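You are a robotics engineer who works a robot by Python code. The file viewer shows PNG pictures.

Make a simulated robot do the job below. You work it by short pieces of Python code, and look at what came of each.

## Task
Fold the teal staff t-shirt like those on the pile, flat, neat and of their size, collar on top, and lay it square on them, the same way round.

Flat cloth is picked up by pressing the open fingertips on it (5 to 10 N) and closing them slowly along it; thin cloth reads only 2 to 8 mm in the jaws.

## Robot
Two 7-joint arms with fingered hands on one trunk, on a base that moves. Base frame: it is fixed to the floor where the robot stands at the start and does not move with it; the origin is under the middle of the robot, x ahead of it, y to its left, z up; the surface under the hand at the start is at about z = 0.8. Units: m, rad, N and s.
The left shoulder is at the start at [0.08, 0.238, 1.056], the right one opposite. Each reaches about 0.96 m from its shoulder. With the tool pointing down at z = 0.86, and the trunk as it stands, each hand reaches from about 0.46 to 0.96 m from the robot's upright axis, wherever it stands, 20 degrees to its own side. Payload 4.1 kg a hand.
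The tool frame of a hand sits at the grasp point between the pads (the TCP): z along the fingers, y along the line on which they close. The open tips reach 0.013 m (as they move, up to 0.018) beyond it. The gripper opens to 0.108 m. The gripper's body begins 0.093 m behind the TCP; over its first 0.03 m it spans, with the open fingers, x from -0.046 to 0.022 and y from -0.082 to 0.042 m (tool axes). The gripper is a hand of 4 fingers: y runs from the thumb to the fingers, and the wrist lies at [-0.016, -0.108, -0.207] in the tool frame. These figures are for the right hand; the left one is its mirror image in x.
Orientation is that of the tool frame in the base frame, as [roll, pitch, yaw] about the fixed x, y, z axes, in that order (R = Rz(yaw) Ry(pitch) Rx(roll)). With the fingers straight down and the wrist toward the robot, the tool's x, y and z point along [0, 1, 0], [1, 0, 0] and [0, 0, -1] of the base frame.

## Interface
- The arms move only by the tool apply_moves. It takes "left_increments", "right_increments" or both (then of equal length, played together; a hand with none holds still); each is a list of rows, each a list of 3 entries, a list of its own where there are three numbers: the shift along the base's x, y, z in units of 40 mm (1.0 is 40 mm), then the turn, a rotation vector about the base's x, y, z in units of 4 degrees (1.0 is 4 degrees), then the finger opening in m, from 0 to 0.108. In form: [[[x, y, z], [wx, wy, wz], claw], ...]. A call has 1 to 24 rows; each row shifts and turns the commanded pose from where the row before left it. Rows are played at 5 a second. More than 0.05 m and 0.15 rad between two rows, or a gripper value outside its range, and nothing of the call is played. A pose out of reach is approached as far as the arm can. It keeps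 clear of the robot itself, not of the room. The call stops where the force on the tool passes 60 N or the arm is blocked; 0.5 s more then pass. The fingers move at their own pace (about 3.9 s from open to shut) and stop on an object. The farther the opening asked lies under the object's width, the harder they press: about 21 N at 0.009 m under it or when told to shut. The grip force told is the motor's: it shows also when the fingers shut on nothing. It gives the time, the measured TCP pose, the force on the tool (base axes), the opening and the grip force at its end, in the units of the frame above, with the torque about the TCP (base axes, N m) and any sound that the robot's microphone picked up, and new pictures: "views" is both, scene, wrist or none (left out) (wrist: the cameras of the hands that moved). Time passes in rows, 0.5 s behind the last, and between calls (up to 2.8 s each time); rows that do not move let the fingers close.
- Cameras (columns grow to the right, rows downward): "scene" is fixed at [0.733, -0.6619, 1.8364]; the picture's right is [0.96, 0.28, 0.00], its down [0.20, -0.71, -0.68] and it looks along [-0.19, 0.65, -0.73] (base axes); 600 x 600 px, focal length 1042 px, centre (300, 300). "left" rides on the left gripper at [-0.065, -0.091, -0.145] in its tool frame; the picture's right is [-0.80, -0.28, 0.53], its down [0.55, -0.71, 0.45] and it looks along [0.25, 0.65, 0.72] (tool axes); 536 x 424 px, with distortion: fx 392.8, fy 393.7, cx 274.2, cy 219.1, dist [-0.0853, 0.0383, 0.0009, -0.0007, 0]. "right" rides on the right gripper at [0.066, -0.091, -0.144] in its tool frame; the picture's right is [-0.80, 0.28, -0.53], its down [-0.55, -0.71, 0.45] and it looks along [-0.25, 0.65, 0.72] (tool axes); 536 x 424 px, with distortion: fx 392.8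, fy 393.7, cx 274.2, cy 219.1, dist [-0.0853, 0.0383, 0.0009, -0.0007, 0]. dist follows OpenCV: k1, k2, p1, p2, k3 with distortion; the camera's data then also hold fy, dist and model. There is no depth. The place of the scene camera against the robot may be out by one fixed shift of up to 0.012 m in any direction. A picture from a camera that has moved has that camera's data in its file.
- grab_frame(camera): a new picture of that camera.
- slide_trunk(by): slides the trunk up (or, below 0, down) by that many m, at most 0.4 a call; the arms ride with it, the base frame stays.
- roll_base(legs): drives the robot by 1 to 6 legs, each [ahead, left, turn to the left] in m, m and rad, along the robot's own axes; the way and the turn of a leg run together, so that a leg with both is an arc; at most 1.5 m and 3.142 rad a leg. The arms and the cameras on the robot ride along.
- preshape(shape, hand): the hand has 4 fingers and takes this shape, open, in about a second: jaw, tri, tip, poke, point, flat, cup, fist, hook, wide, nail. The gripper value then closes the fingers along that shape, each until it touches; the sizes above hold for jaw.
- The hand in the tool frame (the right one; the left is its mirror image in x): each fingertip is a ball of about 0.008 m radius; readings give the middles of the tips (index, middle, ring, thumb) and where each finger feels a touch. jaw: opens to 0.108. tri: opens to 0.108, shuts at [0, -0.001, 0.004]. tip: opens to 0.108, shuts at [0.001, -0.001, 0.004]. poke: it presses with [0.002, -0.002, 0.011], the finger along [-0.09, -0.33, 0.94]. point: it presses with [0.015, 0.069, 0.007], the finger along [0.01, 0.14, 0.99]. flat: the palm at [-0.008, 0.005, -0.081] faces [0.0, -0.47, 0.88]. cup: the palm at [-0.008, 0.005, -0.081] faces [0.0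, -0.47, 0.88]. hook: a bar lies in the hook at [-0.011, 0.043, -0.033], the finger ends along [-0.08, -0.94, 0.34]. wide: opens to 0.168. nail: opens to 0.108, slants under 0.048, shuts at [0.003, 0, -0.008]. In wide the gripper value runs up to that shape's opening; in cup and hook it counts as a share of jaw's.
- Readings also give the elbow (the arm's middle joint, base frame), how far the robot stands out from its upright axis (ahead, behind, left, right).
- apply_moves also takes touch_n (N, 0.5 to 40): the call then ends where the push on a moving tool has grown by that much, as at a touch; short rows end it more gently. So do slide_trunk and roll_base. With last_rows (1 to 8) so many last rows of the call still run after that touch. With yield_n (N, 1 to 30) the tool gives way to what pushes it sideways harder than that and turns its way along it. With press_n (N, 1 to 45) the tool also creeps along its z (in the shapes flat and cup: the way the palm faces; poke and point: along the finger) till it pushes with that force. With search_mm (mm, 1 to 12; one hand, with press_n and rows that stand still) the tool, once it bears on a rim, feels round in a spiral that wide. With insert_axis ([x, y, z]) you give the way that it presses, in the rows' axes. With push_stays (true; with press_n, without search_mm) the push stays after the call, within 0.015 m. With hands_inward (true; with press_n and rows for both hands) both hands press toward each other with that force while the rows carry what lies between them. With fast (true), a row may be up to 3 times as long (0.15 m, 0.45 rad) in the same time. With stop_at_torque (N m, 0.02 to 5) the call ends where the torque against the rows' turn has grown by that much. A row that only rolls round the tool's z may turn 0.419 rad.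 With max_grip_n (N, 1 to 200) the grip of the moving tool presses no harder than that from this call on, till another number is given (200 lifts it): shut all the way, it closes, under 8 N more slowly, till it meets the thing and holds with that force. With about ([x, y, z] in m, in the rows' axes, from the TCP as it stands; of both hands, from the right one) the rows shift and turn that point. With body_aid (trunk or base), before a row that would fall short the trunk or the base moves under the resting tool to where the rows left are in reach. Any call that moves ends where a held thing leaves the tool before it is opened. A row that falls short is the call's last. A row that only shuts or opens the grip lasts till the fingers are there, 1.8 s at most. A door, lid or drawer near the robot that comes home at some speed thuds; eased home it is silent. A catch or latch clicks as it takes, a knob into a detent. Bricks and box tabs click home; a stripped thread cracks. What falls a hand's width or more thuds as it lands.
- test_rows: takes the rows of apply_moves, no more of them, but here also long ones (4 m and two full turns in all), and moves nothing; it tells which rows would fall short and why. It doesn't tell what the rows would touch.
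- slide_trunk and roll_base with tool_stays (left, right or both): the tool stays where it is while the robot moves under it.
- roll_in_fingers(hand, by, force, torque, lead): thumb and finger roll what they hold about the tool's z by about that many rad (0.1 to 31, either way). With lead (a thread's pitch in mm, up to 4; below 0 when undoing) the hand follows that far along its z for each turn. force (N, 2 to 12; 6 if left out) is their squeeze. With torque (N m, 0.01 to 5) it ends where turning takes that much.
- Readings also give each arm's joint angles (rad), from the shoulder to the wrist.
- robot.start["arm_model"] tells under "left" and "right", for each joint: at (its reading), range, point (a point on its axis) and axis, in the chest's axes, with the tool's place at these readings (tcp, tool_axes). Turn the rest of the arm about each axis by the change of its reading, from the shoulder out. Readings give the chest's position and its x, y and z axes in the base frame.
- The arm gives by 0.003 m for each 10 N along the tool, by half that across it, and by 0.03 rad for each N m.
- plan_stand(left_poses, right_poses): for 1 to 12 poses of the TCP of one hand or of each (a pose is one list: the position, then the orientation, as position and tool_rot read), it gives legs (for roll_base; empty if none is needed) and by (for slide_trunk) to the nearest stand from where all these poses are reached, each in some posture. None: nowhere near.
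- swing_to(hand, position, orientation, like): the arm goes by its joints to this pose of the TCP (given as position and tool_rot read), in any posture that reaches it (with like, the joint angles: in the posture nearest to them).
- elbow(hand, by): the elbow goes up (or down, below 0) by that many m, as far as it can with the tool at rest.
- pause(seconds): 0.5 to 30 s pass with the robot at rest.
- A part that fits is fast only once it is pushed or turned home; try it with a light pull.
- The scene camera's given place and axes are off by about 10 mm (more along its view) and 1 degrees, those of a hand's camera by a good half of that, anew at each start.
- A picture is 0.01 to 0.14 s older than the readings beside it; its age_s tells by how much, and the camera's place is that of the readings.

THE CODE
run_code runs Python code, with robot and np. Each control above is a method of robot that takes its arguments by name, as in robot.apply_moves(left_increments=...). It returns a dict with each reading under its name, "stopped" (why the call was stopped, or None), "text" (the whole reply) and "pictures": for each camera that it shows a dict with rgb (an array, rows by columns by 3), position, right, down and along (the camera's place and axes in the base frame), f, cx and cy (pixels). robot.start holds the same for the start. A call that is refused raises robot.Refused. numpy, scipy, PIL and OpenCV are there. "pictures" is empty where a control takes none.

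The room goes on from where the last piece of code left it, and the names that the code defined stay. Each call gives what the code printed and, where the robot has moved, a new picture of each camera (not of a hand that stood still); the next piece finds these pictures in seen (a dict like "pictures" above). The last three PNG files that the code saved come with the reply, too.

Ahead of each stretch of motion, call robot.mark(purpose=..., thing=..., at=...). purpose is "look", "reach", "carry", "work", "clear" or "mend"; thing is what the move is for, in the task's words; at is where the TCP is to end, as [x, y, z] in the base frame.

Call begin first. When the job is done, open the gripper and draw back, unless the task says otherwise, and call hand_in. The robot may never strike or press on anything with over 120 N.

Request:
begin()

```text
The code runs in /workdir/runs/start0.
clock: 0.0
left_position: [0.5136, 0.438, 1.0623]
left_tool_rot: [-3.142, -0.002, 1.572]
left_wrist_force: [0.0, 0.0, 0.0]
left_wrist_torque: [0.0, 0.0, 0.0]
left_opening: 0.1077
left_finger_force: 0.1
left_shape: jaw
left_fingertips: [[-0.009, 0.0607, 0.0037], [0.0099, 0.0624, 0.0039], [0.0283, 0.0617, 0.0002], [0.0072, -0.0613, 0.0015]]
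left_joint angles: [0.492, 1.56, 0.148, 2.21, 1.499, -1.592, 0.77]
left_elbow: [0.161, 0.613, 1.084]
right_position: [0.696, -0.2377, 1.0732]
right_tool_rot: [-3.14, 0.002, 1.571]
right_wrist_force: [0.0, 0.0, 0.0]
right_wrist_torque: [0.0, 0.0, 0.0]
right_opening: 0.108
right_finger_force: 0.1
right_shape: jaw
right_fingertips: [[0.009, 0.0616, 0.0041], [-0.0101, 0.0622, 0.0045], [-0.0291, 0.0628, 0.0002], [-0.0073, -0.0616, 0.0017]]
right_joint angles: [1.55, 1.122, -0.935, 1.449, -1.815, 1.491, -2.492]
right_elbow: [0.371, -0.481, 1.165]
trunk travel left (down, up): [-0.561, 0.379]
robot x, y, heading: [0.004, 0.0045, -0.003]
stands out: [0.78, 0.29, 0.69, 0.56]
chest position: [0.0039, 0.0008, 1.0536]
chest axes: [[1.0, 0.0, -0.0037], [0.0, 1.0, -0.0007], [0.0037, 0.0007, 1.0]]
at 0 s; pictures: scene, right, left
```

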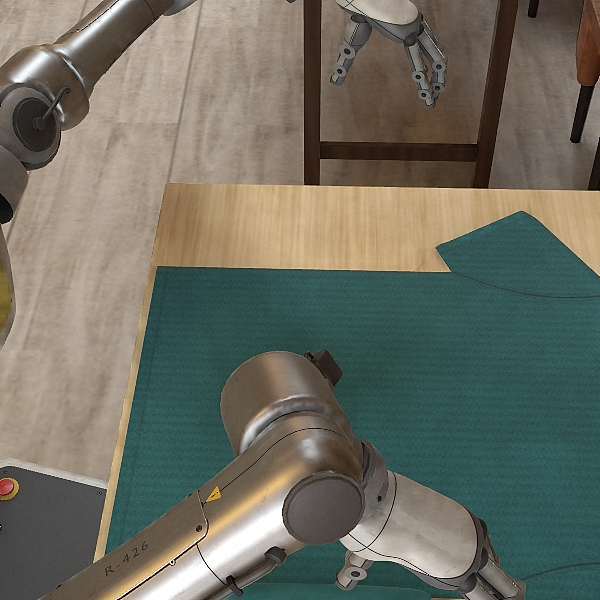

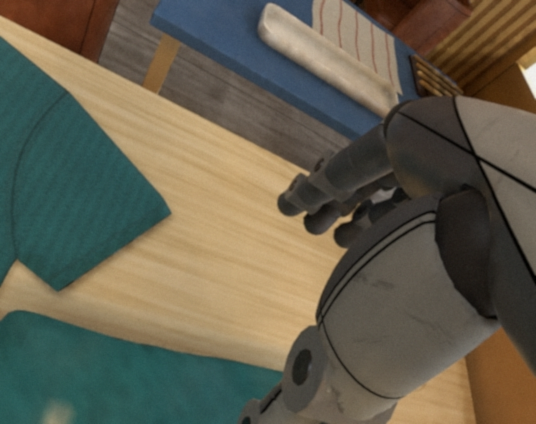

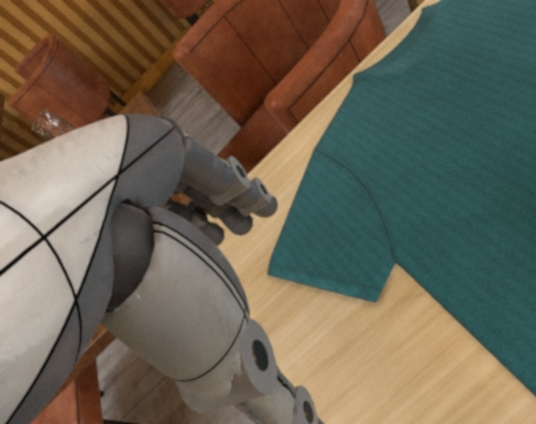

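```python
import json, PIL.Image as I
s=robot.start
for k,v in s.items():
    if k not in('pictures','text'): print(k, v)
for c,p in s['pictures'].items():
    print(c,{k:v for k,v in p.items() if k!='rgb'})
    I.fromarray(p['rgb']).resize((p['rgb'].shape[1]*2,p['rgb'].shape[0]*2),I.LANCZOS).save(f'{c}0.png')
```

```text
stopped None
clock 0.0
left_position [0.5136, 0.438, 1.0623]
left_tool_rot [-3.142, -0.002, 1.572]
left_wrist_force [0.0, 0.0, 0.0]
left_wrist_torque [0.0, 0.0, 0.0]
left_opening 0.1077
left_finger_force 0.1
left_shape jaw
left_fingertips [[-0.009, 0.0607, 0.0037], [0.0099, 0.0624, 0.0039], [0.0283, 0.0617, 0.0002], [0.0072, -0.0613, 0.0015]]
left_joint angles [0.492, 1.56, 0.148, 2.21, 1.499, -1.592, 0.77]
left_elbow [0.161, 0.613, 1.084]
right_position [0.696, -0.2377, 1.0732]
right_tool_rot [-3.14, 0.002, 1.571]
right_wrist_force [0.0, 0.0, 0.0]
right_wrist_torque [0.0, 0.0, 0.0]
right_opening 0.108
right_finger_force 0.1
right_shape jaw
right_fingertips [[0.009, 0.0616, 0.0041], [-0.0101, 0.0622, 0.0045], [-0.0291, 0.0628, 0.0002], [-0.0073, -0.0616, 0.0017]]
right_joint angles [1.55, 1.122, -0.935, 1.449, -1.815, 1.491, -2.492]
right_elbow [0.371, -0.481, 1.165]
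trunk travel left (down, up) [-0.561, 0.379]
robot x, y, heading [0.004, 0.0045, -0.003]
stands out [0.78, 0.29, 0.69, 0.56]
chest position [0.0039, 0.0008, 1.0536]
chest axes [[1.0, 0.0, -0.0037], [0.0, 1.0, -0.0007], [0.0037, 0.0007, 1.0]]
arm_model {'left': {'at': [0.49218, 1.56085, 0.148, 2.20941, 1.49941, -1.59157, 0.76882], 'range': [[-1.15192, 2.96706], [-0.40143, 2.56563], [-2.56563, 2.56563], [0.03491, 2.51327], [-2.86234, 2.86234], [-2.00713, 2.00713], [-3.00197, 3.00197]], 'point': [[0.0661, 0.1649, 0.0007], [0.0764, 0.2377, 0.0032], [0.0929, 0.3514, 0.0062], [0.1569, 0.6123, 0.0315], [0.2347, 0.5614, 0.0907], [0.3961, 0.452, 0.2196], [0.4295, 0.4522, 0.1759]], 'axis': [[0.0011, -0.9551, -0.2962], [0.8796, -0.14, 0.4546], [-0.1441, -0.9892, -0.0259], [0.5782, -0.0629, -0.8135], [-0.559, 0.6957, -0.4511], [-0.5516, -0.7182, -0.4241], [-0.6074, -0.0027, 0.7944]], 'slides': [False, False, False, False, False, False, False], 'tcp': [0.5058, 0.4365, 0.0134], 'tool_axes': [[-0.0011, 1.0, 0.0025], [1.0, 0.0011, 0.007], [0.007, 0.0025, -1.0]]}, 'right': {'at': [1.5502, 1.12312, -0.93585, 1.44827, -1.81462, 1.49086, -2.49216], 'range': [[-1.15192, 2.96706], [-0.40143, 2.56563], [-2.56563, 2.56563], [0.03491, 2.51327], [-2.86234, 2.86234], [-2.00713, 2.00713], [-3.00197, 3.00197]], 'point': [[0.0661, -0.1664, 0.0004], [0.0878, -0.2337, 0.0208], [0.1658, -0.3147, 0.0444], [0.3668, -0.4817, 0.1119], [0.4575, -0.4427, 0.161], [0.5786, -0.2554, 0.2309], [0.612, -0.2554, 0.1871]], 'axis': [[-0.0011, -0.9556, 0.2948], [-0.0171, -0.2948, -0.9554], [0.6791, -0.7048, 0.2053], [-0.4216, -0.1455, 0.8951], [0.6794, 0.603, 0.418], [-0.481, 0.7963, -0.3669], [0.6066, 0.0001, -0.795]], 'slides': [False, False, False, False, False, False, False], 'tcp': [0.6881, -0.2392, 0.0246], 'tool_axes':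 [[-0.0003, 1.0, -0.0001], [1.0, 0.0003, 0.006], [0.006, -0.0001, -1.0]]}}
scene {'position': array([ 0.733 , -0.6619,  1.8364]), 'right': array([0.9614, 0.275 , 0.    ]), 'down': array([ 0.2019, -0.7059, -0.6789]), 'along': array([-0.1867,  0.6527, -0.7342]), 'f': 1041.9, 'cx': 300.0, 'cy': 300.0, 'age_s': 0.073}
right {'position': array([ 0.605 , -0.1717,  1.2177]), 'right': array([ 0.2833, -0.7964,  0.5343]), 'down': array([-0.7059, -0.5503, -0.4461]), 'along': array([ 0.6493, -0.2507, -0.7181]), 'f': 392.8, 'cx': 274.2, 'cy': 219.1, 'fy': 393.7, 'dist': array([-0.0853,  0.0383,  0.0009, -0.0007,  0.    ]), 'model': 'radial', 'age_s': 0.096}
left {'position': array([0.4208, 0.3728, 1.2064]), 'right': array([-0.2818, -0.7979, -0.5329]), 'down': array([-0.7058,  0.5486, -0.4481]), 'along': array([ 0.6499,  0.2498, -0.7178]), 'f': 392.8, 'cx': 274.2, 'cy': 219.1, 'fy': 393.7, 'dist': array([-0.0853,  0.0383,  0.0009, -0.0007,  0.    ]), 'model': 'radial', 'age_s': 0.071}
at 0 s; pictures: scene0.png, right0.png, left0.png
```

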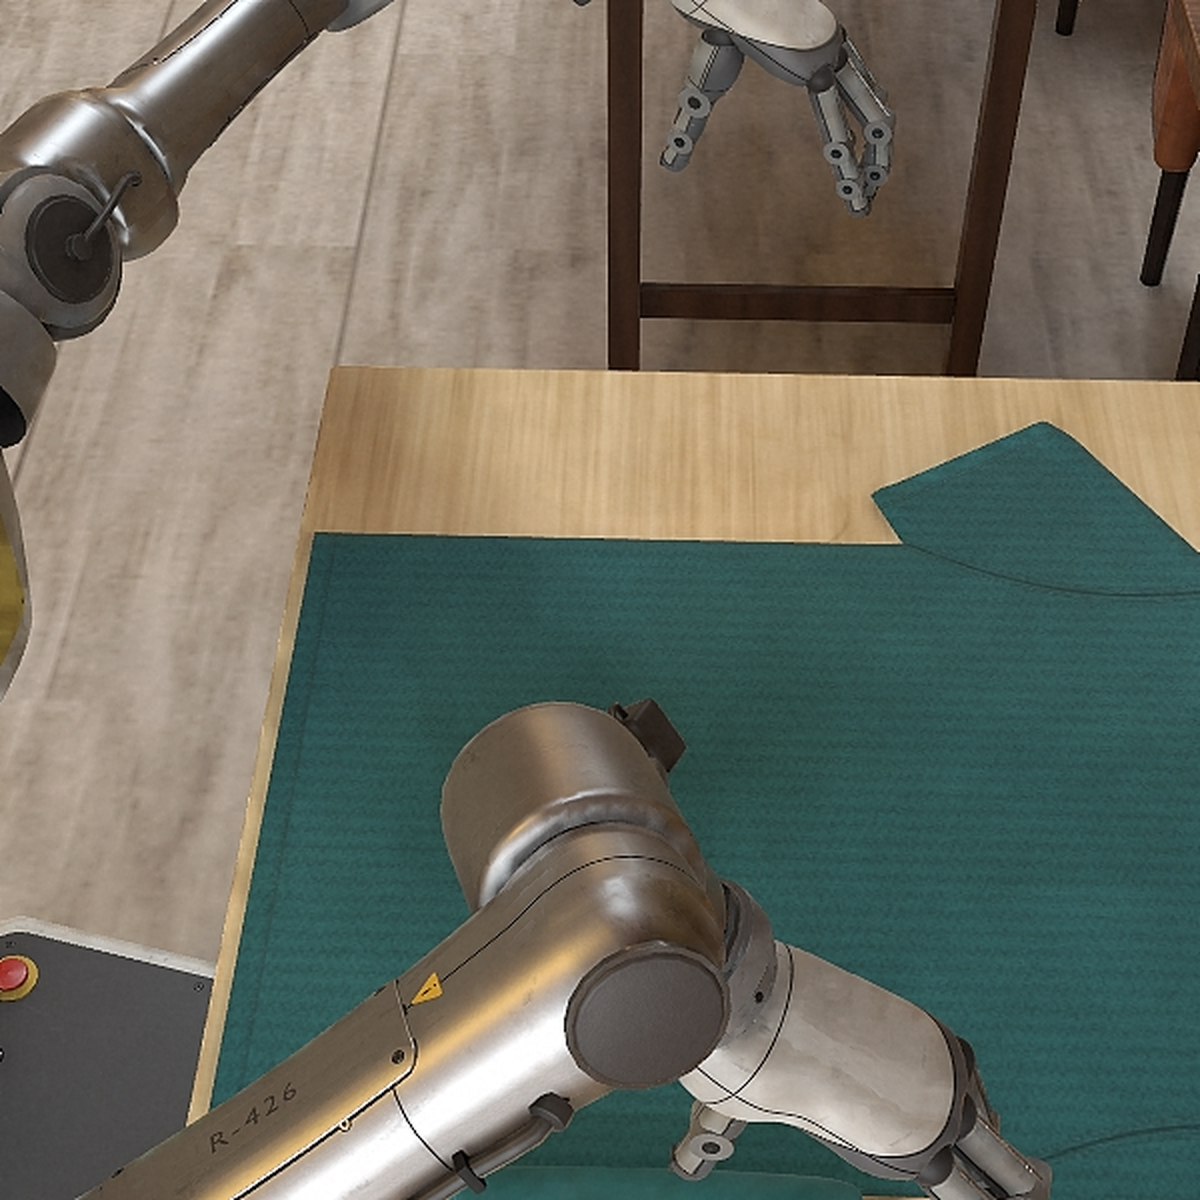

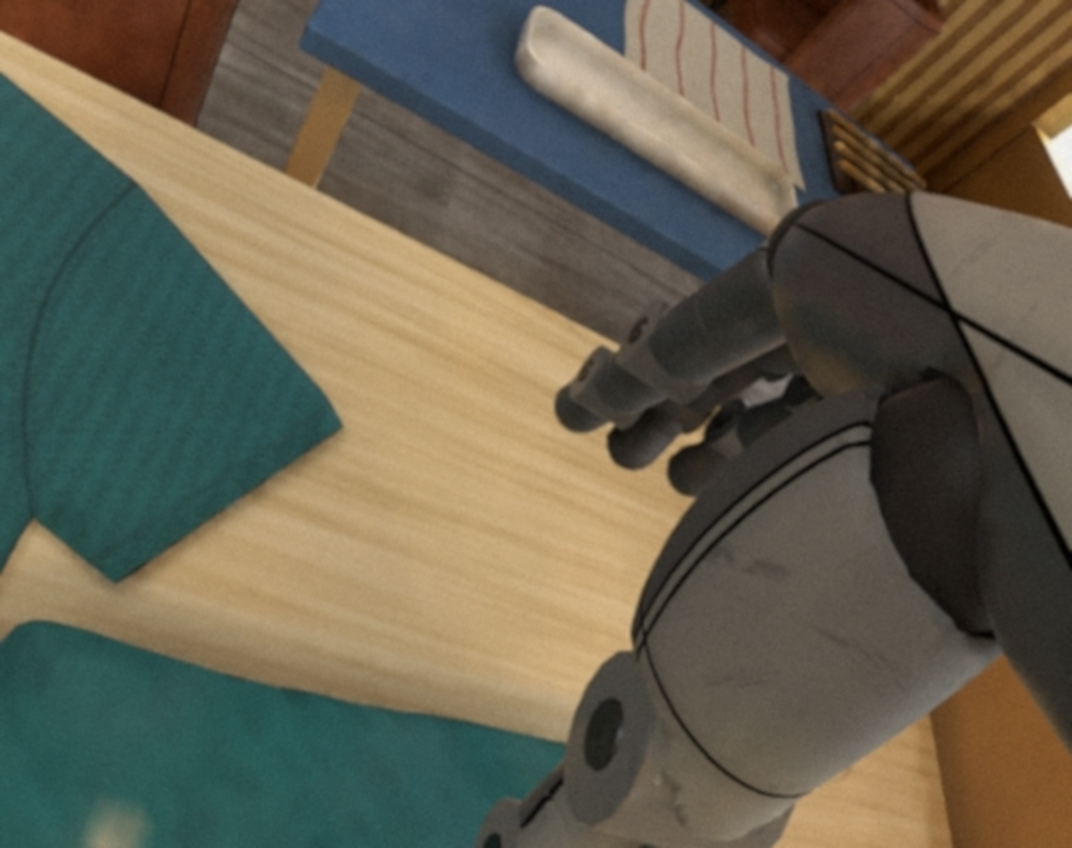

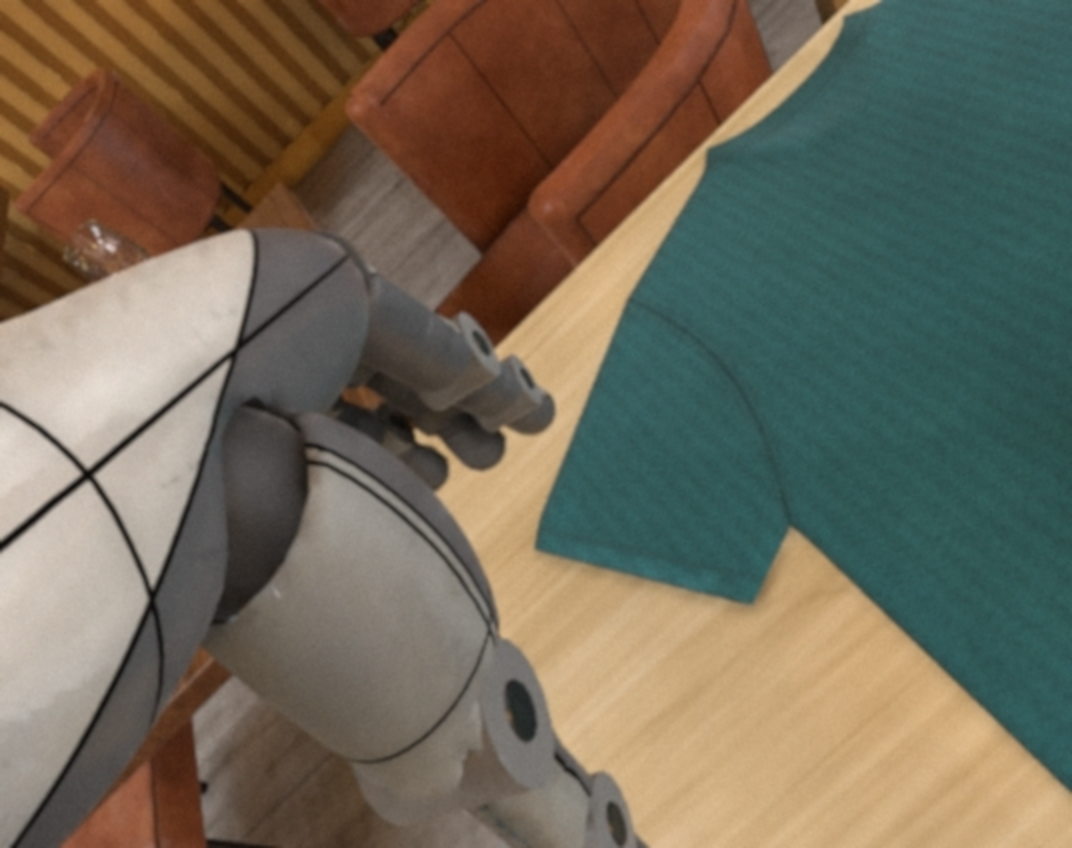

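```python
import cv2
from PIL import ImageDraw
from scipy.spatial.transform import Rotation as Rot
def proj(p,P):
    P=np.asarray(P,float); d=P-p['position']
    x=d@p['right']; y=d@p['down']; z=d@p['along']
    z=np.where(z<1e-3,np.nan,z)
    a=x/z;b=y/z
    if 'dist' in p:
        k1,k2,p1,p2,k3=p['dist']; r2=a*a+b*b
        s=1+k1*r2+k2*r2*r2+k3*r2**3
        a,b=a*s+2*p1*a*b+p2*(r2+2*a*a), b*s+p1*(r2+2*b*b)+2*p2*a*b
    return np.stack([p['f']*a+p['cx'],p.get('fy',p['f'])*b+p['cy']],-1)
def ray(p,u,v):
    K=np.array([[p['f'],0,p['cx']],[0,p.get('fy',p['f']),p['cy']],[0,0,1]])
    a,b=cv2.undistortPoints(np.array([[[u,v]]],float),K,np.array(p.get('dist',np.zeros(5)),float))[0,0]
    d=p['right']*a+p['down']*b+p['along']; return d/np.linalg.norm(d)
def hit(p,u,v,z=0.8):
    d=ray(p,u,v); return p['position']+d*(z-p['position'][2])/d[2]
def ortho(p,z=0.8,xr=(0.1,1.3),yr=(-0.9,0.7),res=0.0015):
    xs=np.arange(xr[1],xr[0],-res); ys=np.arange(yr[1],yr[0],-res)
    X,Y=np.meshgrid(xs,ys,indexing='ij')
    uv=np.nan_to_num(proj(p,np.stack([X,Y,np.full_like(X,z)],-1)),nan=-1e4).astype(np.float32)
    return cv2.remap(p['rgb'],uv[...,0],uv[...,1],cv2.INTER_CUBIC)
def grid(im,xr=(0.1,1.3),yr=(-0.9,0.7),res=0.0015,step=0.1):
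    im=I.fromarray(im); d=ImageDraw.Draw(im,'RGBA')
    for x in np.arange(np.ceil(xr[0]/step)*step,xr[1],step):
        r=(xr[1]-x)/res; d.line([(0,r),(im.width,r)],fill=(255,255,255,70)); d.text((2,r),f'{x:.2f}',fill=(255,255,0))
    for y in np.arange(np.ceil(yr[0]/step)*step,yr[1],step):
        c=(yr[1]-y)/res; d.line([(c,0),(c,im.height)],fill=(255,255,255,70)); d.text((c,2),f'{y:.2f}',fill=(255,255,0))
    return im
P0=robot.start['pictures']
for c in P0: grid(ortho(P0[c])).save(f'o_{c}.png')
```

```text
at 0 s; pictures: o_scene.png, o_right.png, o_left.png
```

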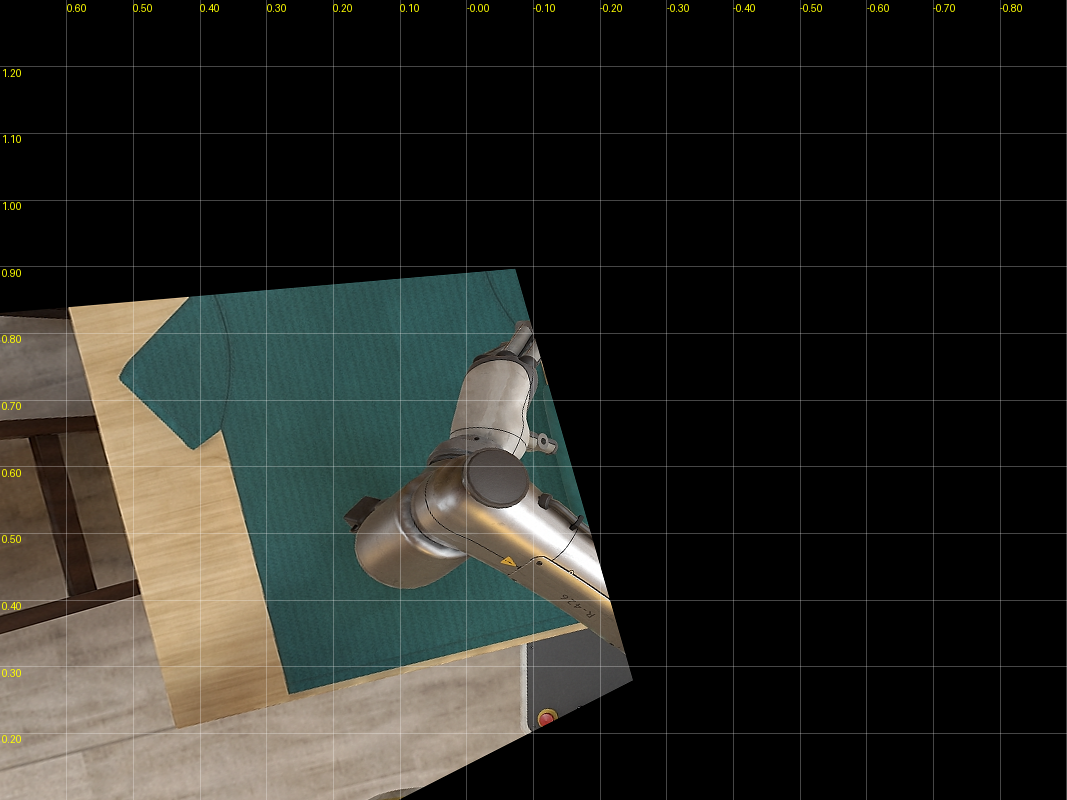

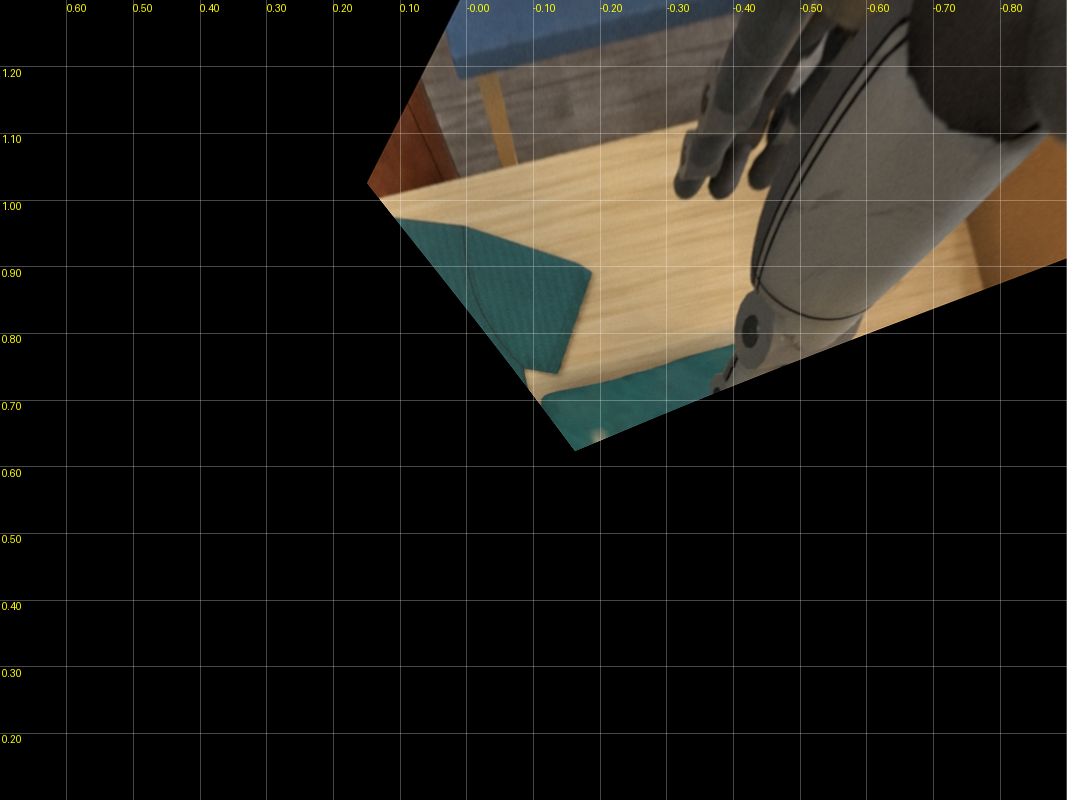

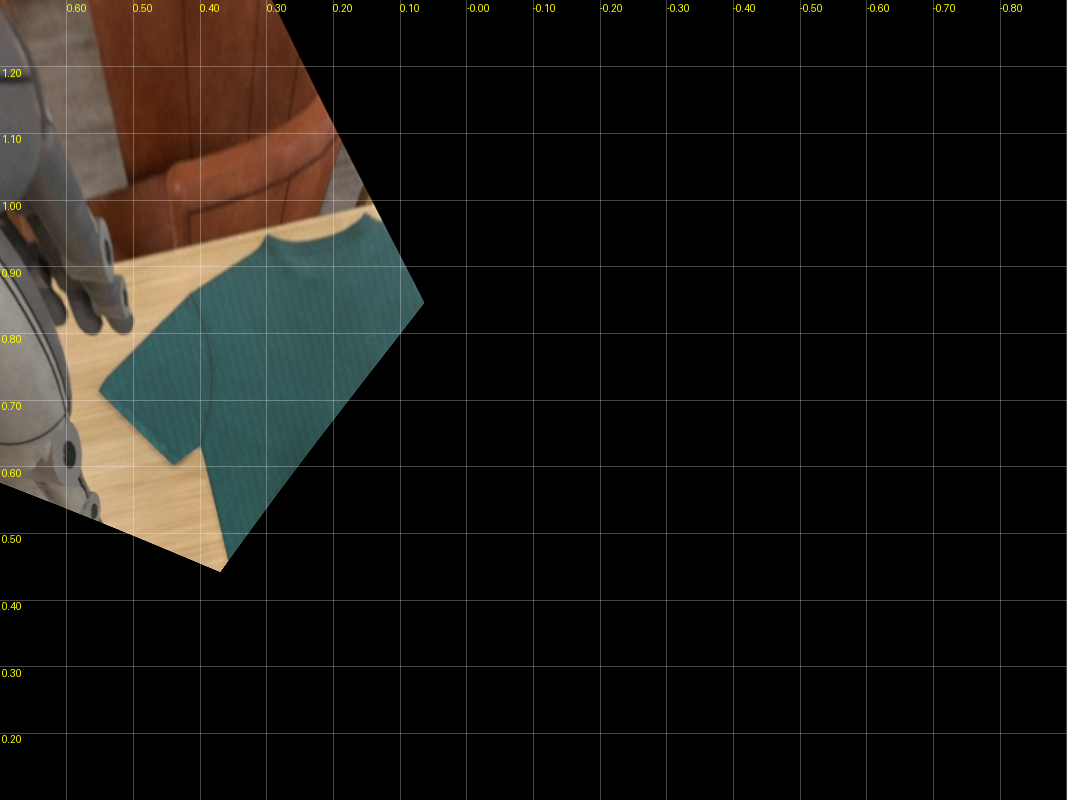

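```python
def tri(obs):
    A=np.zeros((3,3));b=np.zeros(3)
    for p,u,v in obs:
        d=ray(p,u,v);M=np.eye(3)-np.outer(d,d);A+=M;b+=M@p['position']
    X=np.linalg.solve(A,b)
    return X,[np.round(proj(p,X)-[u,v],1) for p,u,v in obs]
S,L,R=P0['scene'],P0['left'],P0['right']
for a,b in [((451,271.5),(395,263)),((436,247.5),(376,301)),((523,210.5),(268,274))]:
    print(tri([(S,*a),(L,*b)]))
am=robot.start['arm_model']
def fk(side,q,full=False):
    m=am[side]; Rm=np.eye(3); t=np.zeros(3); pts=[];axs=[]
    for i in range(7):
        a=np.array(m['axis'][i]);a/=np.linalg.norm(a);p=np.array(m['point'][i])
        pts.append(Rm@p+t);axs.append(Rm@a)
        Ri=Rot.from_rotvec(a*(q[i]-m['at'][i])).as_matrix()
        t=Rm@(p-Ri@p)+t; Rm=Rm@Ri
    pos=Rm@np.array(m['tcp'])+t; ax=Rm@np.array(m['tool_axes']).T
    return (pos,ax,np.array(pts),np.array(axs)) if full else (pos,ax)
for sd in('left','right'):
    pos,ax,pts,axs=fk(sd,am[sd]['at'],True); print(np.round(np.linalg.norm(np.diff(np.vstack([pts,pos]),axis=0),axis=1),3))
print(robot.start['text'][:300])
print([m for m in dir(robot) if not m.startswith('_')])
import inspect
for m in dir(robot):
    if not m.startswith('_') and callable(getattr(robot,m)):
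        try: print(m,inspect.signature(getattr(robot,m)))
        except Exception as e: print(m,e)
import time
```

```text
(array([0.65221503, 0.40412211, 0.76292205]), [array([-1.2,  0.7]), array([-1.5, -0.8])])
(array([0.62214647, 0.44665449, 0.76311264]), [array([-1.2,  0.6]), array([-1.4, -0.9])])
(array([0.73683188, 0.56510828, 0.76467996]), [array([ 0.9, -1. ]), array([1.3, 0.5])])
[0.074 0.115 0.27  0.11  0.234 0.055 0.18 ]
[0.074 0.115 0.27  0.11  0.234 0.055 0.18 ]
clock: 0.0
left_position: [0.5136, 0.438, 1.0623]
left_tool_rot: [-3.142, -0.002, 1.572]
left_wrist_force: [0.0, 0.0, 0.0]
left_wrist_torque: [0.0, 0.0, 0.0]
left_opening: 0.1077
left_finger_force: 0.1
left_shape: jaw
left_fingertips: [[-0.009, 0.0607, 0.0037], [0.0099, 0.0624, 0.0039], [0.0283, 0.0
['Refused', 'start']
Refused no signature found for builtin type <class '__main__.Refused'>
at 0 s; pictures: none, as the robot has not moved
```

```python
ZT=0.765
ims=[ortho(P0[c],ZT) for c in ('right','left','scene')]
o=np.zeros_like(ims[0]).astype(float);n=np.zeros(o.shape[:2])
for im in ims:
    m=im.sum(-1)>0;o[m]+=im[m];n+=m
grid((o/np.maximum(n,1)[...,None]).astype(np.uint8)).save('map.png')
for nm,p,u,v in [('hemL',S,157.5,266),('armpitL',S,451,271.5),('armpitL',L,395,263),('cuffL lo',L,376,301),('cuffL hi',L,268,274),('shoulderL',L,315,149),('neckL',L,354,74),('neckR',L,423,8),('shoulderR',R,68,92),('cuffR hi',R,171,213),('cuffR lo',R,58,291),('armpitR',R,17,260),('table corner',S,166,183),('table near',S,95,555),('table left',S,599,190),('hem',S,106,548)]:
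    print(nm,np.round(hit(p,u,v,ZT),3))
```

```text
hemL [0.244 0.298 0.765]
armpitL [0.654 0.404 0.765]
armpitL [0.649 0.403 0.765]
cuffL lo [0.619 0.445 0.765]
cuffL hi [0.739 0.567 0.765]
shoulderL [0.896 0.416 0.765]
neckL [0.993 0.292 0.765]
neckR [1.027 0.134 0.765]
shoulderR [0.991 0.019 0.765]
cuffR hi [ 0.916 -0.189  0.765]
cuffR lo [ 0.752 -0.132  0.765]
armpitR [ 0.759 -0.08   0.765]
table corner [0.191 0.472 0.765]
table near [ 0.345 -0.155  0.765]
table left [0.843 0.642 0.765]
hem [ 0.353 -0.143  0.765]
at 0 s; pictures: map.png
```

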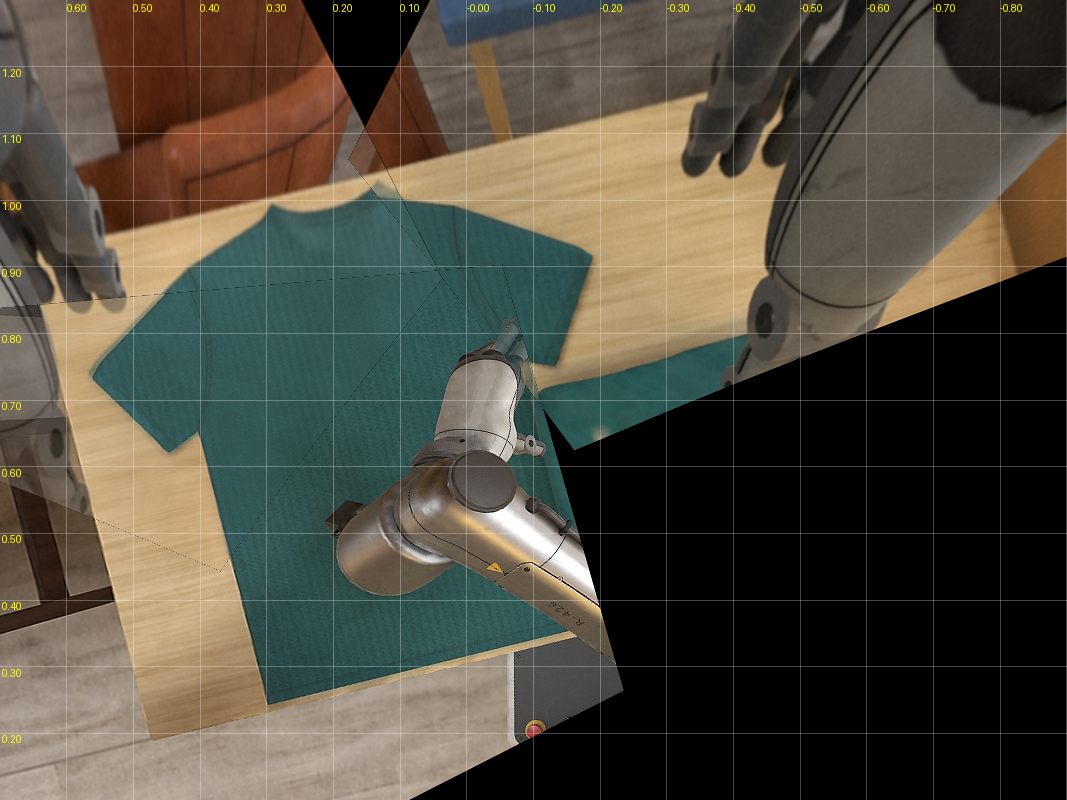

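```python
from scipy.optimize import least_squares
TH=np.radians(13.2); O=np.array([0.298,0.061])
U=np.array([np.cos(TH),np.sin(TH),0]);V=np.array([-np.sin(TH),np.cos(TH),0]);Z=np.array([0,0,1.])
def W(u,v,z): return np.array([O[0],O[1],0])+u*U+v*V+z*Z
def T(P): d=np.asarray(P)-[O[0],O[1],0]; return np.array([d@U,d@V,d[2]])
def Rtool(yaw,tilt_u=0,tilt_v=0):
    # yaw: direction of tool y from shirt u axis (deg); then turn about U, V (deg)
    R0=np.array([[0,1,0],[1,0,0],[0,0,-1.]]).T
    return (Rot.from_rotvec(V*np.radians(tilt_v))*Rot.from_rotvec(U*np.radians(tilt_u))*Rot.from_rotvec(Z*(TH+np.radians(yaw)))).as_matrix()@R0
def ik(side,P,Rm,stand,q0=None,w=0.01):
    # stand: (x,y,heading,chest z)
    Rc=Rot.from_rotvec([0,0,stand[2]]).as_matrix(); c=np.array([stand[0],stand[1],stand[3]])
    p=Rc.T@(P-c);r=Rc.T@Rm
    lo,hi=np.array(am[side]['range']).T
    q0=np.array(am[side]['at'] if q0 is None else q0)
    def f(q):
        a,b=fk(side,q); return np.r_[(a-p),0.3*Rot.from_matrix(b@r.T).as_rotvec(),w*0.1*(q-q0)]
    s=least_squares(f,np.clip(q0,lo+.06,hi-.06),bounds=(lo+.05,hi-.05),xtol=1e-5,ftol=1e-6)
    e=f(s.x); pts=fk(side,s.x,True)[2]@Rc.T+c
    return s.x,np.linalg.norm(e[:6]),pts
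for side,sg in(('right',-1),('left',1)):
  for yaw in (0,45,90):
    print(side,'yaw inward',yaw)
    for y in (0.3,0.15,0,-0.15,-0.3,-0.45):
        row=''
        for x in np.arange(0.25,1.01,0.05):
            Rm=Rot.from_rotvec(Z*(-TH)).as_matrix()@Rtool(-sg*yaw)
            q,e,_=ik(side,np.array([x,y*-sg,0.775]),Rm,(0,0,0,1.054))
            row+='#' if e<0.003 else '.'
        print(f'{y*-sg:6.2f}',row)
  break
```

```text
right yaw inward 0
  0.30 .########.......
  0.15 ############....
  0.00 #############...
 -0.15 ....##########..
 -0.30 ....#########...
 -0.45 ###########.....
right yaw inward 45
  0.30 #########.......
  0.15 ##########......
  0.00 ..#######.......
 -0.15 ...#####........
 -0.30 .#..............
 -0.45 ####.......#....
right yaw inward 90
  0.30 ###.............
  0.15 ###.............
  0.00 .##########.....
 -0.15 .##########.....
 -0.30 ................
 -0.45 ................
at 0 s; pictures: none, as the robot has not moved
```

```python
def rodr(a,t):
    K=np.array([[0,-a[2],a[1]],[a[2],0,-a[0]],[-a[1],a[0],0]]);return np.eye(3)+np.sin(t)*K+(1-np.cos(t))*K@K
AM={s:{k:np.array(v,float) for k,v in am[s].items()} for s in am}
for s in AM: AM[s]['axis']/=np.linalg.norm(AM[s]['axis'],axis=1)[:,None]
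def fk(side,q,full=False):
    m=AM[side]; Rm=np.eye(3); t=np.zeros(3); pts=np.zeros((7,3));axs=np.zeros((7,3))
    for i in range(7):
        a=m['axis'][i];p=m['point'][i]
        pts[i]=Rm@p+t;axs[i]=Rm@a
        Ri=rodr(a,q[i]-m['at'][i]); t=Rm@(p-Ri@p)+t; Rm=Rm@Ri
    pos=Rm@m['tcp']+t; ax=Rm@m['tool_axes'].T
    return (pos,ax,pts,axs) if full else (pos,ax)
def ik(side,P,Rm,stand,q0=None,it=60,mar=0.06):
    Rc=rodr(Z,stand[2]); c=np.array([stand[0],stand[1],stand[3]])
    p=Rc.T@(P-c);r=Rc.T@Rm
    lo,hi=AM[side]['range'].T; lo=lo+mar;hi=hi-mar
    q=np.clip(np.array(AM[side]['at'] if q0 is None else q0,float),lo,hi)
    for k in range(it):
        a,b,pts,axs=fk(side,q,True)
        e=np.r_[p-a,0.3*cv2.Rodrigues(r@b.T)[0].ravel()]
        n=np.linalg.norm(e)
        if n<3e-4: break
        J=np.vstack([np.cross(axs,a-pts).T,0.3*axs.T]); e=e*min(1,0.1/n)
        act=np.ones(7)
        for _ in range(3):
            Ja=J*act; dq=Ja.T@np.linalg.solve(Ja@Ja.T+4e-4*np.eye(6),e)
            bad=((q+dq<lo)&(q<=lo+1e-6))|((q+dq>hi)&(q>=hi-1e-6))
            if not bad.any():break
            act[bad]=0
        q=np.clip(q+dq,lo,hi)
    return q,n,pts@Rc.T+c
rng=np.random.default_rng(0)
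def ikall(side,P,Rm,stand,n=12):
    lo,hi=AM[side]['range'].T; out=[]
    for k in range(n):
        q,e,pts=ik(side,P,Rm,stand,rng.uniform(lo,hi),it=50)
        if e<1e-3: out.append((q,pts))
    return out
t0=time.time()
for yaw in (-45,0,45,90):
    for x,y in((0.35,-0.23),(0.45,-0.23),(0.45,0.1),(0.85,-0.35),(0.85,0.1)):
        Rm=rodr(Z,-TH)@Rtool(yaw)
        o=[a for a in ikall('right',np.array([x,y,0.775]),Rm,(0,0,0,1.054),16) if a[1][3][1]<-0.15 and a[0][0]<2.2]
        print(yaw,x,y,len(o))
        for sg in (1,-1):
            oo=[a for a in o if a[0][5]*sg>0]
            if oo: print('    ',np.round(oo[0][0],2),np.round(oo[0][1][3],2))
print(time.time()-t0)
```

```text
-45 0.35 -0.23 0
-45 0.45 -0.23 1
     [ 1.16  1.04 -1.21  2.33 -2.23  1.95 -0.93] [ 0.37 -0.49  1.03]
-45 0.45 0.1 0
-45 0.85 -0.35 10
     [ 1.66  0.6  -2.46  0.62 -1.08  0.8  -2.  ] [ 0.46 -0.32  1.12]
     [ 1.66  0.67 -2.26  1.08  1.48 -0.84  1.73] [ 0.45 -0.34  1.13]
-45 0.85 0.1 0
0 0.35 -0.23 0
0 0.45 -0.23 3
     [ 1.42  1.33 -1.6   2.43 -2.37  1.2  -1.5 ] [ 0.31 -0.54  1.13]
0 0.45 0.1 3
     [ 1.93  0.26 -1.77  1.9  -2.02  1.28 -0.96] [ 0.44 -0.15  1.19]
0 0.85 -0.35 6
     [1.11 0.12 1.07 0.98 2.79 1.28 2.5 ] [ 0.43 -0.24  0.9 ]
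     [ 1.66  0.17  2.4   0.67 -1.63 -0.74 -0.66] [ 0.47 -0.2   1.08]
0 0.85 0.1 0
45 0.35 -0.23 0
45 0.45 -0.23 8
     [ 1.21  1.51 -1.49  2.21 -1.86  0.56 -2.82] [ 0.24 -0.58  1.12]
     [-1.09  2.49  0.43  2.18 -0.6  -0.14  2.35] [ 0.27 -0.5   1.23]
45 0.45 0.1 2
     [ 1.98  0.43 -1.9   2.   -2.25  0.7  -1.49] [ 0.44 -0.21  1.23]
     [ 1.73  0.54 -1.95  2.27  0.5  -0.93  1.8 ] [ 0.46 -0.28  1.14]
45 0.85 -0.35 0
45 0.85 0.1 0
90 0.35 -0.23 6
     [ 1.81  1.5  -2.51  2.3  -0.73  0.32  1.63] [ 0.24 -0.56  1.2 ]
     [-0.94  2.49  0.58  2.45  2.57 -0.2  -1.24] [ 0.25 -0.49  1.26]
90 0.45 -0.23 7
     [ 0.76  1.34 -0.97  1.94 -1.2   0.98  2.11] [ 0.24 -0.58  1.02]
     [ 0.32  0.56  0.01  2.31  1.46 -1.95 -0.55] [ 0.22 -0.44  0.76]
90 0.45 0.1 7
     [ 2.18  0.34 -2.19  2.07  2.59  0.14 -0.56] [ 0.41 -0.16  1.28]
     [ 2.18  0.32 -2.22  1.82 -2.37 -0.16 -1.87] [ 0.41 -0.15  1.28]
90 0.85 -0.35 0
90 0.85 0.1 0
2.3758089542388916
at 0 s; pictures: none, as the robot has not moved
```

```python
R0=Rot.from_euler('xyz',robot.start['right_tool_rot']).as_matrix();p0=np.array(robot.start['right_position'])
camR={k:R0.T@R[k] for k in('right','down','along')};camR['position']=R0.T@(R['position']-p0)
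def camat(P,Rm,base=R,cam=camR):
    p=dict(base)
    for k in('right','down','along'):p[k]=Rm@cam[k]
    p['position']=P+Rm@cam['position'];return p
maskR=np.ones((424,536),np.uint8)
cv2.fillPoly(maskR,[np.array([(536,100),(400,92),(275,190),(300,235),(330,250),(312,320),(285,345),(235,424),(536,424)])],0)
uu,vv=np.meshgrid(np.linspace(0.02,0.40,9),np.linspace(-0.68,-0.24,9))
pp=np.array([W(a,b,0.8) for a,b in zip(uu.ravel(),vv.ravel())])
def cover(P,Rm):
    uv=np.nan_to_num(proj(camat(P,Rm),pp),nan=-5).astype(int)
    ok=(uv[:,0]>3)&(uv[:,0]<533)&(uv[:,1]>3)&(uv[:,1]<421)
    return sum(maskR[b,a] for (a,b),o in zip(uv,ok) if o)/len(pp)
res=[]
for yaw in(-30,0,30,60,90):
  for pit in (0,15,30):
    best=[]
    for u in np.arange(-0.05,0.5,0.05):
      for v in np.arange(-0.7,-0.2,0.05):
        for z in(1.1,1.2):
            Rm=Rtool(yaw)@rodr(np.array([1.,0,0]),np.radians(pit))
            c=cover(W(u,v,z),Rm)
            best.append((round(c-0.15*np.linalg.norm([u-0.2,v+0.3,z-1.05]),3),round(c,2),round(u,2),round(v,2),z))
    print(yaw,pit,np.round(Rm[:,2],2),[tuple(map(float,b)) for b in sorted(best)[::-1][:2]])
print(T(p0))
```

```text
-30 0 [ 0.  0. -1.] [(0.919, 0.96, -0.05, -0.35, 1.2), (0.888, 0.93, 0.0, -0.35, 1.2)]
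-30 15 [-0.25  0.07 -0.97] [(0.904, 0.95, -0.05, -0.4, 1.2), (0.898, 0.94, 0.0, -0.4, 1.2)]
-30 30 [-0.48  0.14 -0.87] [(0.866, 0.9, 0.1, -0.45, 1.2), (0.85, 0.89, 0.05, -0.45, 1.2)]
0 0 [ 0.  0. -1.] [(0.885, 0.94, -0.05, -0.5, 1.2), (0.877, 0.93, -0.05, -0.45, 1.2)]
0 15 [-0.25 -0.06 -0.97] [(0.845, 0.89, 0.05, -0.5, 1.2), (0.836, 0.89, 0.0, -0.55, 1.2)]
0 30 [-0.49 -0.11 -0.87] [(0.826, 0.86, 0.15, -0.5, 1.2), (0.814, 0.85, 0.2, -0.5, 1.2)]
30 0 [ 0.  0. -1.] [(0.932, 1.0, -0.05, -0.65, 1.2), (0.911, 0.98, 0.0, -0.65, 1.2)]
30 15 [-0.19 -0.18 -0.97] [(0.867, 0.91, 0.1, -0.55, 1.2), (0.861, 0.91, 0.1, -0.6, 1.2)]
30 30 [-0.36 -0.34 -0.87] [(0.858, 0.9, 0.2, -0.55, 1.2), (0.851, 0.89, 0.2, -0.5, 1.2)]
60 0 [ 0.  0. -1.] [(0.922, 0.99, 0.1, -0.7, 1.2), (0.874, 0.94, 0.15, -0.7, 1.2)]
60 15 [-0.07 -0.25 -0.97] [(0.911, 0.98, 0.15, -0.7, 1.2), (0.905, 0.96, 0.15, -0.65, 1.2)]
60 30 [-0.14 -0.48 -0.87] [(0.906, 0.95, 0.25, -0.55, 1.2), (0.895, 0.94, 0.2, -0.55, 1.2)]
90 0 [ 0.  0. -1.] [(0.85, 0.91, 0.2, -0.7, 1.2), (0.849, 0.91, 0.25, -0.7, 1.2)]
90 15 [ 0.06 -0.25 -0.97] [(0.86, 0.93, 0.3, -0.7, 1.2), (0.855, 0.91, 0.3, -0.65, 1.2)]
90 30 [ 0.11 -0.49 -0.87] [(0.838, 0.88, 0.25, -0.5, 1.2), (0.832, 0.88, 0.25, -0.55, 1.2)]
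[ 0.319276   -0.38169166  1.0732    ]
at 0 s; pictures: none, as the robot has not moved
```

```python
ST=(0.004,0.001,0,1.054)
for yaw,u,v,z,pit in((35,0.02,-0.6,1.18,0),(45,0.1,-0.62,1.18,10),(60,0.2,-0.58,1.18,25)):
    Rm=Rtool(yaw)@rodr(np.array([1.,0,0]),np.radians(pit));P=W(u,v,z)
    print(yaw,np.round(P,3),cover(P,Rm))
    for q,pts in ikall('right',P,Rm,ST,30):
        if 0<q[0]<2.2 and q[2]<0.5 and q[2]>-2: print('   ',np.round(q,2),np.round(pts[3],2))
```

```text
35 [ 0.454 -0.519  1.18 ] 0.9259259259259259
    [ 0.86  1.6  -0.    1.24 -1.19  1.93  2.47] [ 0.19 -0.6   1.13]
    [ 1.57  1.88 -1.15  1.31 -0.83  1.64  2.3 ] [ 0.12 -0.59  1.2 ]
    [ 0.16  2.31 -0.33  1.34 -0.24  1.4   1.93] [ 0.08 -0.53  1.31]
    [ 1.56  1.88 -1.13  1.31 -0.83  1.64  2.3 ] [ 0.12 -0.59  1.2 ]
    [ 0.26  2.09  0.19  1.53  2.52 -1.49 -0.63] [ 0.08 -0.57  1.26]
    [ 0.92  1.78 -0.35  1.27 -0.95  1.74  2.37] [ 0.14 -0.6   1.17]
    [ 0.93  1.79 -0.37  1.27 -0.94  1.73  2.37] [ 0.14 -0.6   1.17]
    [ 0.73  1.7   0.15  1.61  2.16 -1.8  -0.32] [ 0.15 -0.61  1.15]
45 [ 0.537 -0.52   1.18 ] 0.9506172839506173
    [ 1.6   1.51 -0.98  0.92 -1.16  1.93  2.13] [ 0.25 -0.56  1.2 ]
    [ 1.57  1.5  -0.93  0.92 -1.18  1.95  2.14] [ 0.25 -0.56  1.2 ]
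    [ 1.57  1.5  -0.94  0.92 -1.18  1.95  2.14] [ 0.25 -0.56  1.2 ]
    [ 1.57  1.5  -0.93  0.92 -1.18  1.95  2.14] [ 0.25 -0.56  1.2 ]
    [ 1.49  1.51 -0.66  1.33  2.03 -1.95 -0.56] [ 0.24 -0.57  1.19]
    [ 2.06  1.56 -1.8   0.97 -0.84  1.75  2.03] [ 0.22 -0.55  1.25]
    [ 1.62  1.51 -1.03  0.92 -1.14  1.92  2.13] [ 0.25 -0.56  1.2 ]
60 [ 0.625 -0.458  1.18 ] 0.9506172839506173
    [ 1.95  1.16 -1.62  0.61 -1.1   1.95  1.79] [ 0.34 -0.46  1.26]
    [ 2.18  1.18 -1.87  1.    2.3  -1.78 -1.02] [ 0.31 -0.45  1.31]
    [ 1.95  1.16 -1.61  0.61 -1.1   1.95  1.79] [ 0.34 -0.46  1.26]
    [ 2.12  1.19 -1.74  1.01  2.23 -1.81 -0.98] [ 0.32 -0.46  1.3 ]
    [ 1.96  1.16 -1.62  0.61 -1.1   1.95  1.79] [ 0.34 -0.46  1.26]
    [ 1.96  1.21 -1.4   1.04  2.06 -1.92 -0.9 ] [ 0.33 -0.47  1.27]
    [ 1.97  1.17 -1.67  0.61 -1.06  1.93  1.79] [ 0.34 -0.46  1.26]
at 0 s; pictures: none, as the robot has not moved
```

```python
def eul(Rm): return Rot.from_matrix(Rm).as_euler('xyz').tolist()
def show(r,keys=('position','tool_rot','wrist_force','opening','finger_force','joint angles','elbow'),sides=('left','right')):
    global last; last=r
    print('stopped:',r['stopped'],'clock',r['clock'])
    for sd in sides:
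        if sd+'_position' in r:
            print(sd,'uvz',np.round(T(r[sd+'_position']),4),{k:r.get(sd+'_'+k) for k in keys})
Rm=Rtool(35);P=W(0.02,-0.6,1.17)
q1,e,_=ik('right',P,Rm,ST,[0.73,1.65,0.0,1.61,2.16,-1.8,-0.32]);print(q1,e)
qa=np.array(robot.start['right_joint angles'])
path=[fk('right',qa+(q1-qa)*s)[0]+[0,0,1.054] for s in np.linspace(0,1,9)]
print(np.round(path,2))
robot.mark(purpose='look',thing='the pile of folded t-shirts',at=P.tolist())
r=robot.swing_to(hand='right',position=P.tolist(),orientation=eul(Rm),like=q1.tolist());show(r);print(r['text'])
```

```text
[ 0.62637796  1.76013236  0.16903329  1.62306331  2.20697461 -1.72557678
 -0.36738607] 0.00011470713368487102
[[ 0.69 -0.24  1.08]
 [ 0.66 -0.15  1.18]
 [ 0.63 -0.18  1.36]
 [ 0.63 -0.32  1.5 ]
 [ 0.64 -0.51  1.53]
 [ 0.66 -0.65  1.44]
 [ 0.65 -0.67  1.31]
 [ 0.58 -0.61  1.21]
 [ 0.45 -0.52  1.17]]
stopped: None clock 5.4
left uvz [0.2956 0.3168 1.0627] {'position': [0.5135, 0.4369, 1.0627], 'tool_rot': [-3.14, -0.002, 1.572], 'wrist_force': [-0.3, -0.3, -0.8], 'opening': 0.1077, 'finger_force': 0.1, 'joint angles': [0.499, 1.562, 0.138, 2.206, 1.499, -1.588, 0.768], 'elbow': [0.161, 0.613, 1.085]}
right uvz [ 0.0216 -0.6007  1.1691] {'position': [0.4562, -0.5189, 1.1691], 'tool_rot': [-3.142, 0.002, 2.414], 'wrist_force': [-1.7, 0.7, 1.0], 'opening': 0.108, 'finger_force': 0.0, 'joint angles': [0.646, 1.897, 0.005, 1.611, 2.328, -1.604, -0.469], 'elbow': [0.102, -0.595, 1.1981]}
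clock: 5.4
left_position: [0.5135, 0.4369, 1.0627]
left_tool_rot: [-3.14, -0.002, 1.572]
left_wrist_force: [-0.3, -0.3, -0.8]
left_wrist_torque: [-0.03, -0.05, 0.09]
left_opening: 0.1077
left_finger_force: 0.1
left_shape: jaw
left_fingertips: [[-0.009, 0.0607, 0.0037], [0.0099, 0.0624, 0.0039], [0.0283, 0.0617, 0.0002], [0.0072, -0.0613, 0.0015]]
left_joint angles: [0.499, 1.562, 0.138, 2.206, 1.499, -1.588, 0.768]
left_elbow: [0.161, 0.613, 1.085]
right_position: [0.4562, -0.5189, 1.1691]
right_tool_rot: [-3.142, 0.002, 2.414]
right_wrist_force: [-1.7, 0.7, 1.0]
right_wrist_torque: [0.05, -0.04, -0.25]
right_opening: 0.108
right_finger_force: 0.0
right_shape: jaw
right_fingertips: [[0.009, 0.0616, 0.0041], [-0.0101, 0.0622, 0.0045], [-0.0291, 0.0628, 0.0002], [-0.0073, -0.0616, 0.0017]]
right_joint angles: [0.646, 1.897, 0.005, 1.611, 2.328, -1.604, -0.469]
right_elbow: [0.102, -0.595, 1.1981]
trunk travel left (down, up): [-0.561, 0.379]
robot x, y, heading: [0.004, 0.0045, -0.003]
stands out: [0.6, 0.29, 0.69, 0.67]
chest position: [0.0026, -0.0002, 1.0537]
chest axes: [[1.0, 0.0, -0.0024], [0.0, 1.0, 0.0002], [0.0024, -0.0002, 1.0]]
at 5 s; pictures: scene, right
```

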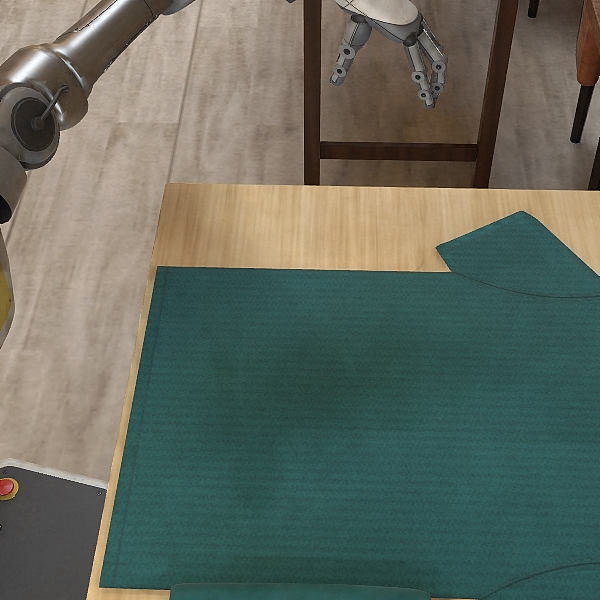

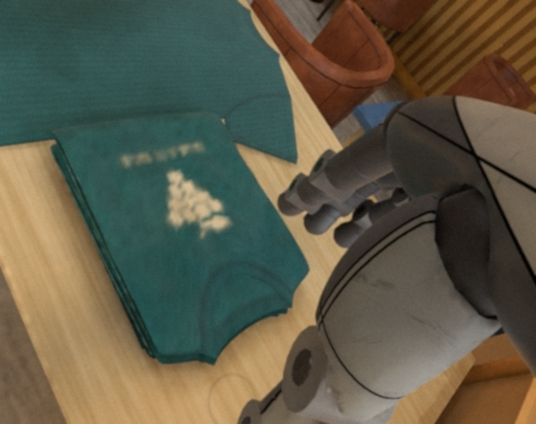

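```python
P1=dict(seen)
def orthoT(p,z,ur=(-0.1,0.85),vr=(-0.8,0.5),res=0.00125,g=True,step=0.05):
    us=np.arange(ur[1],ur[0],-res); vs=np.arange(vr[1],vr[0],-res)
    A,B=np.meshgrid(us,vs,indexing='ij')
    PP=np.array([O[0],O[1],z])+A[...,None]*U+B[...,None]*V
    uv=np.nan_to_num(proj(p,PP),nan=-1e4).astype(np.float32)
    im=cv2.remap(p['rgb'],uv[...,0],uv[...,1],cv2.INTER_CUBIC)
    return grid(im,ur,vr,res,step) if g else im
def big(p,name,k=2,box=None):
    im=I.fromarray(p['rgb'])
    if box: im=im.crop(box)
    im.resize((im.width*k,im.height*k),I.LANCZOS).save(name)
big(P1['right'],'r1.png',3,(0,60,380,424))
orthoT(P1['right'],0.8,(-0.05,0.5),(-0.75,-0.15),0.0006).save('pile.png')
orthoT(P1['scene'],ZT).save('sc.png')
```

```text
at 5 s; pictures: r1.png, pile.png, sc.png
```

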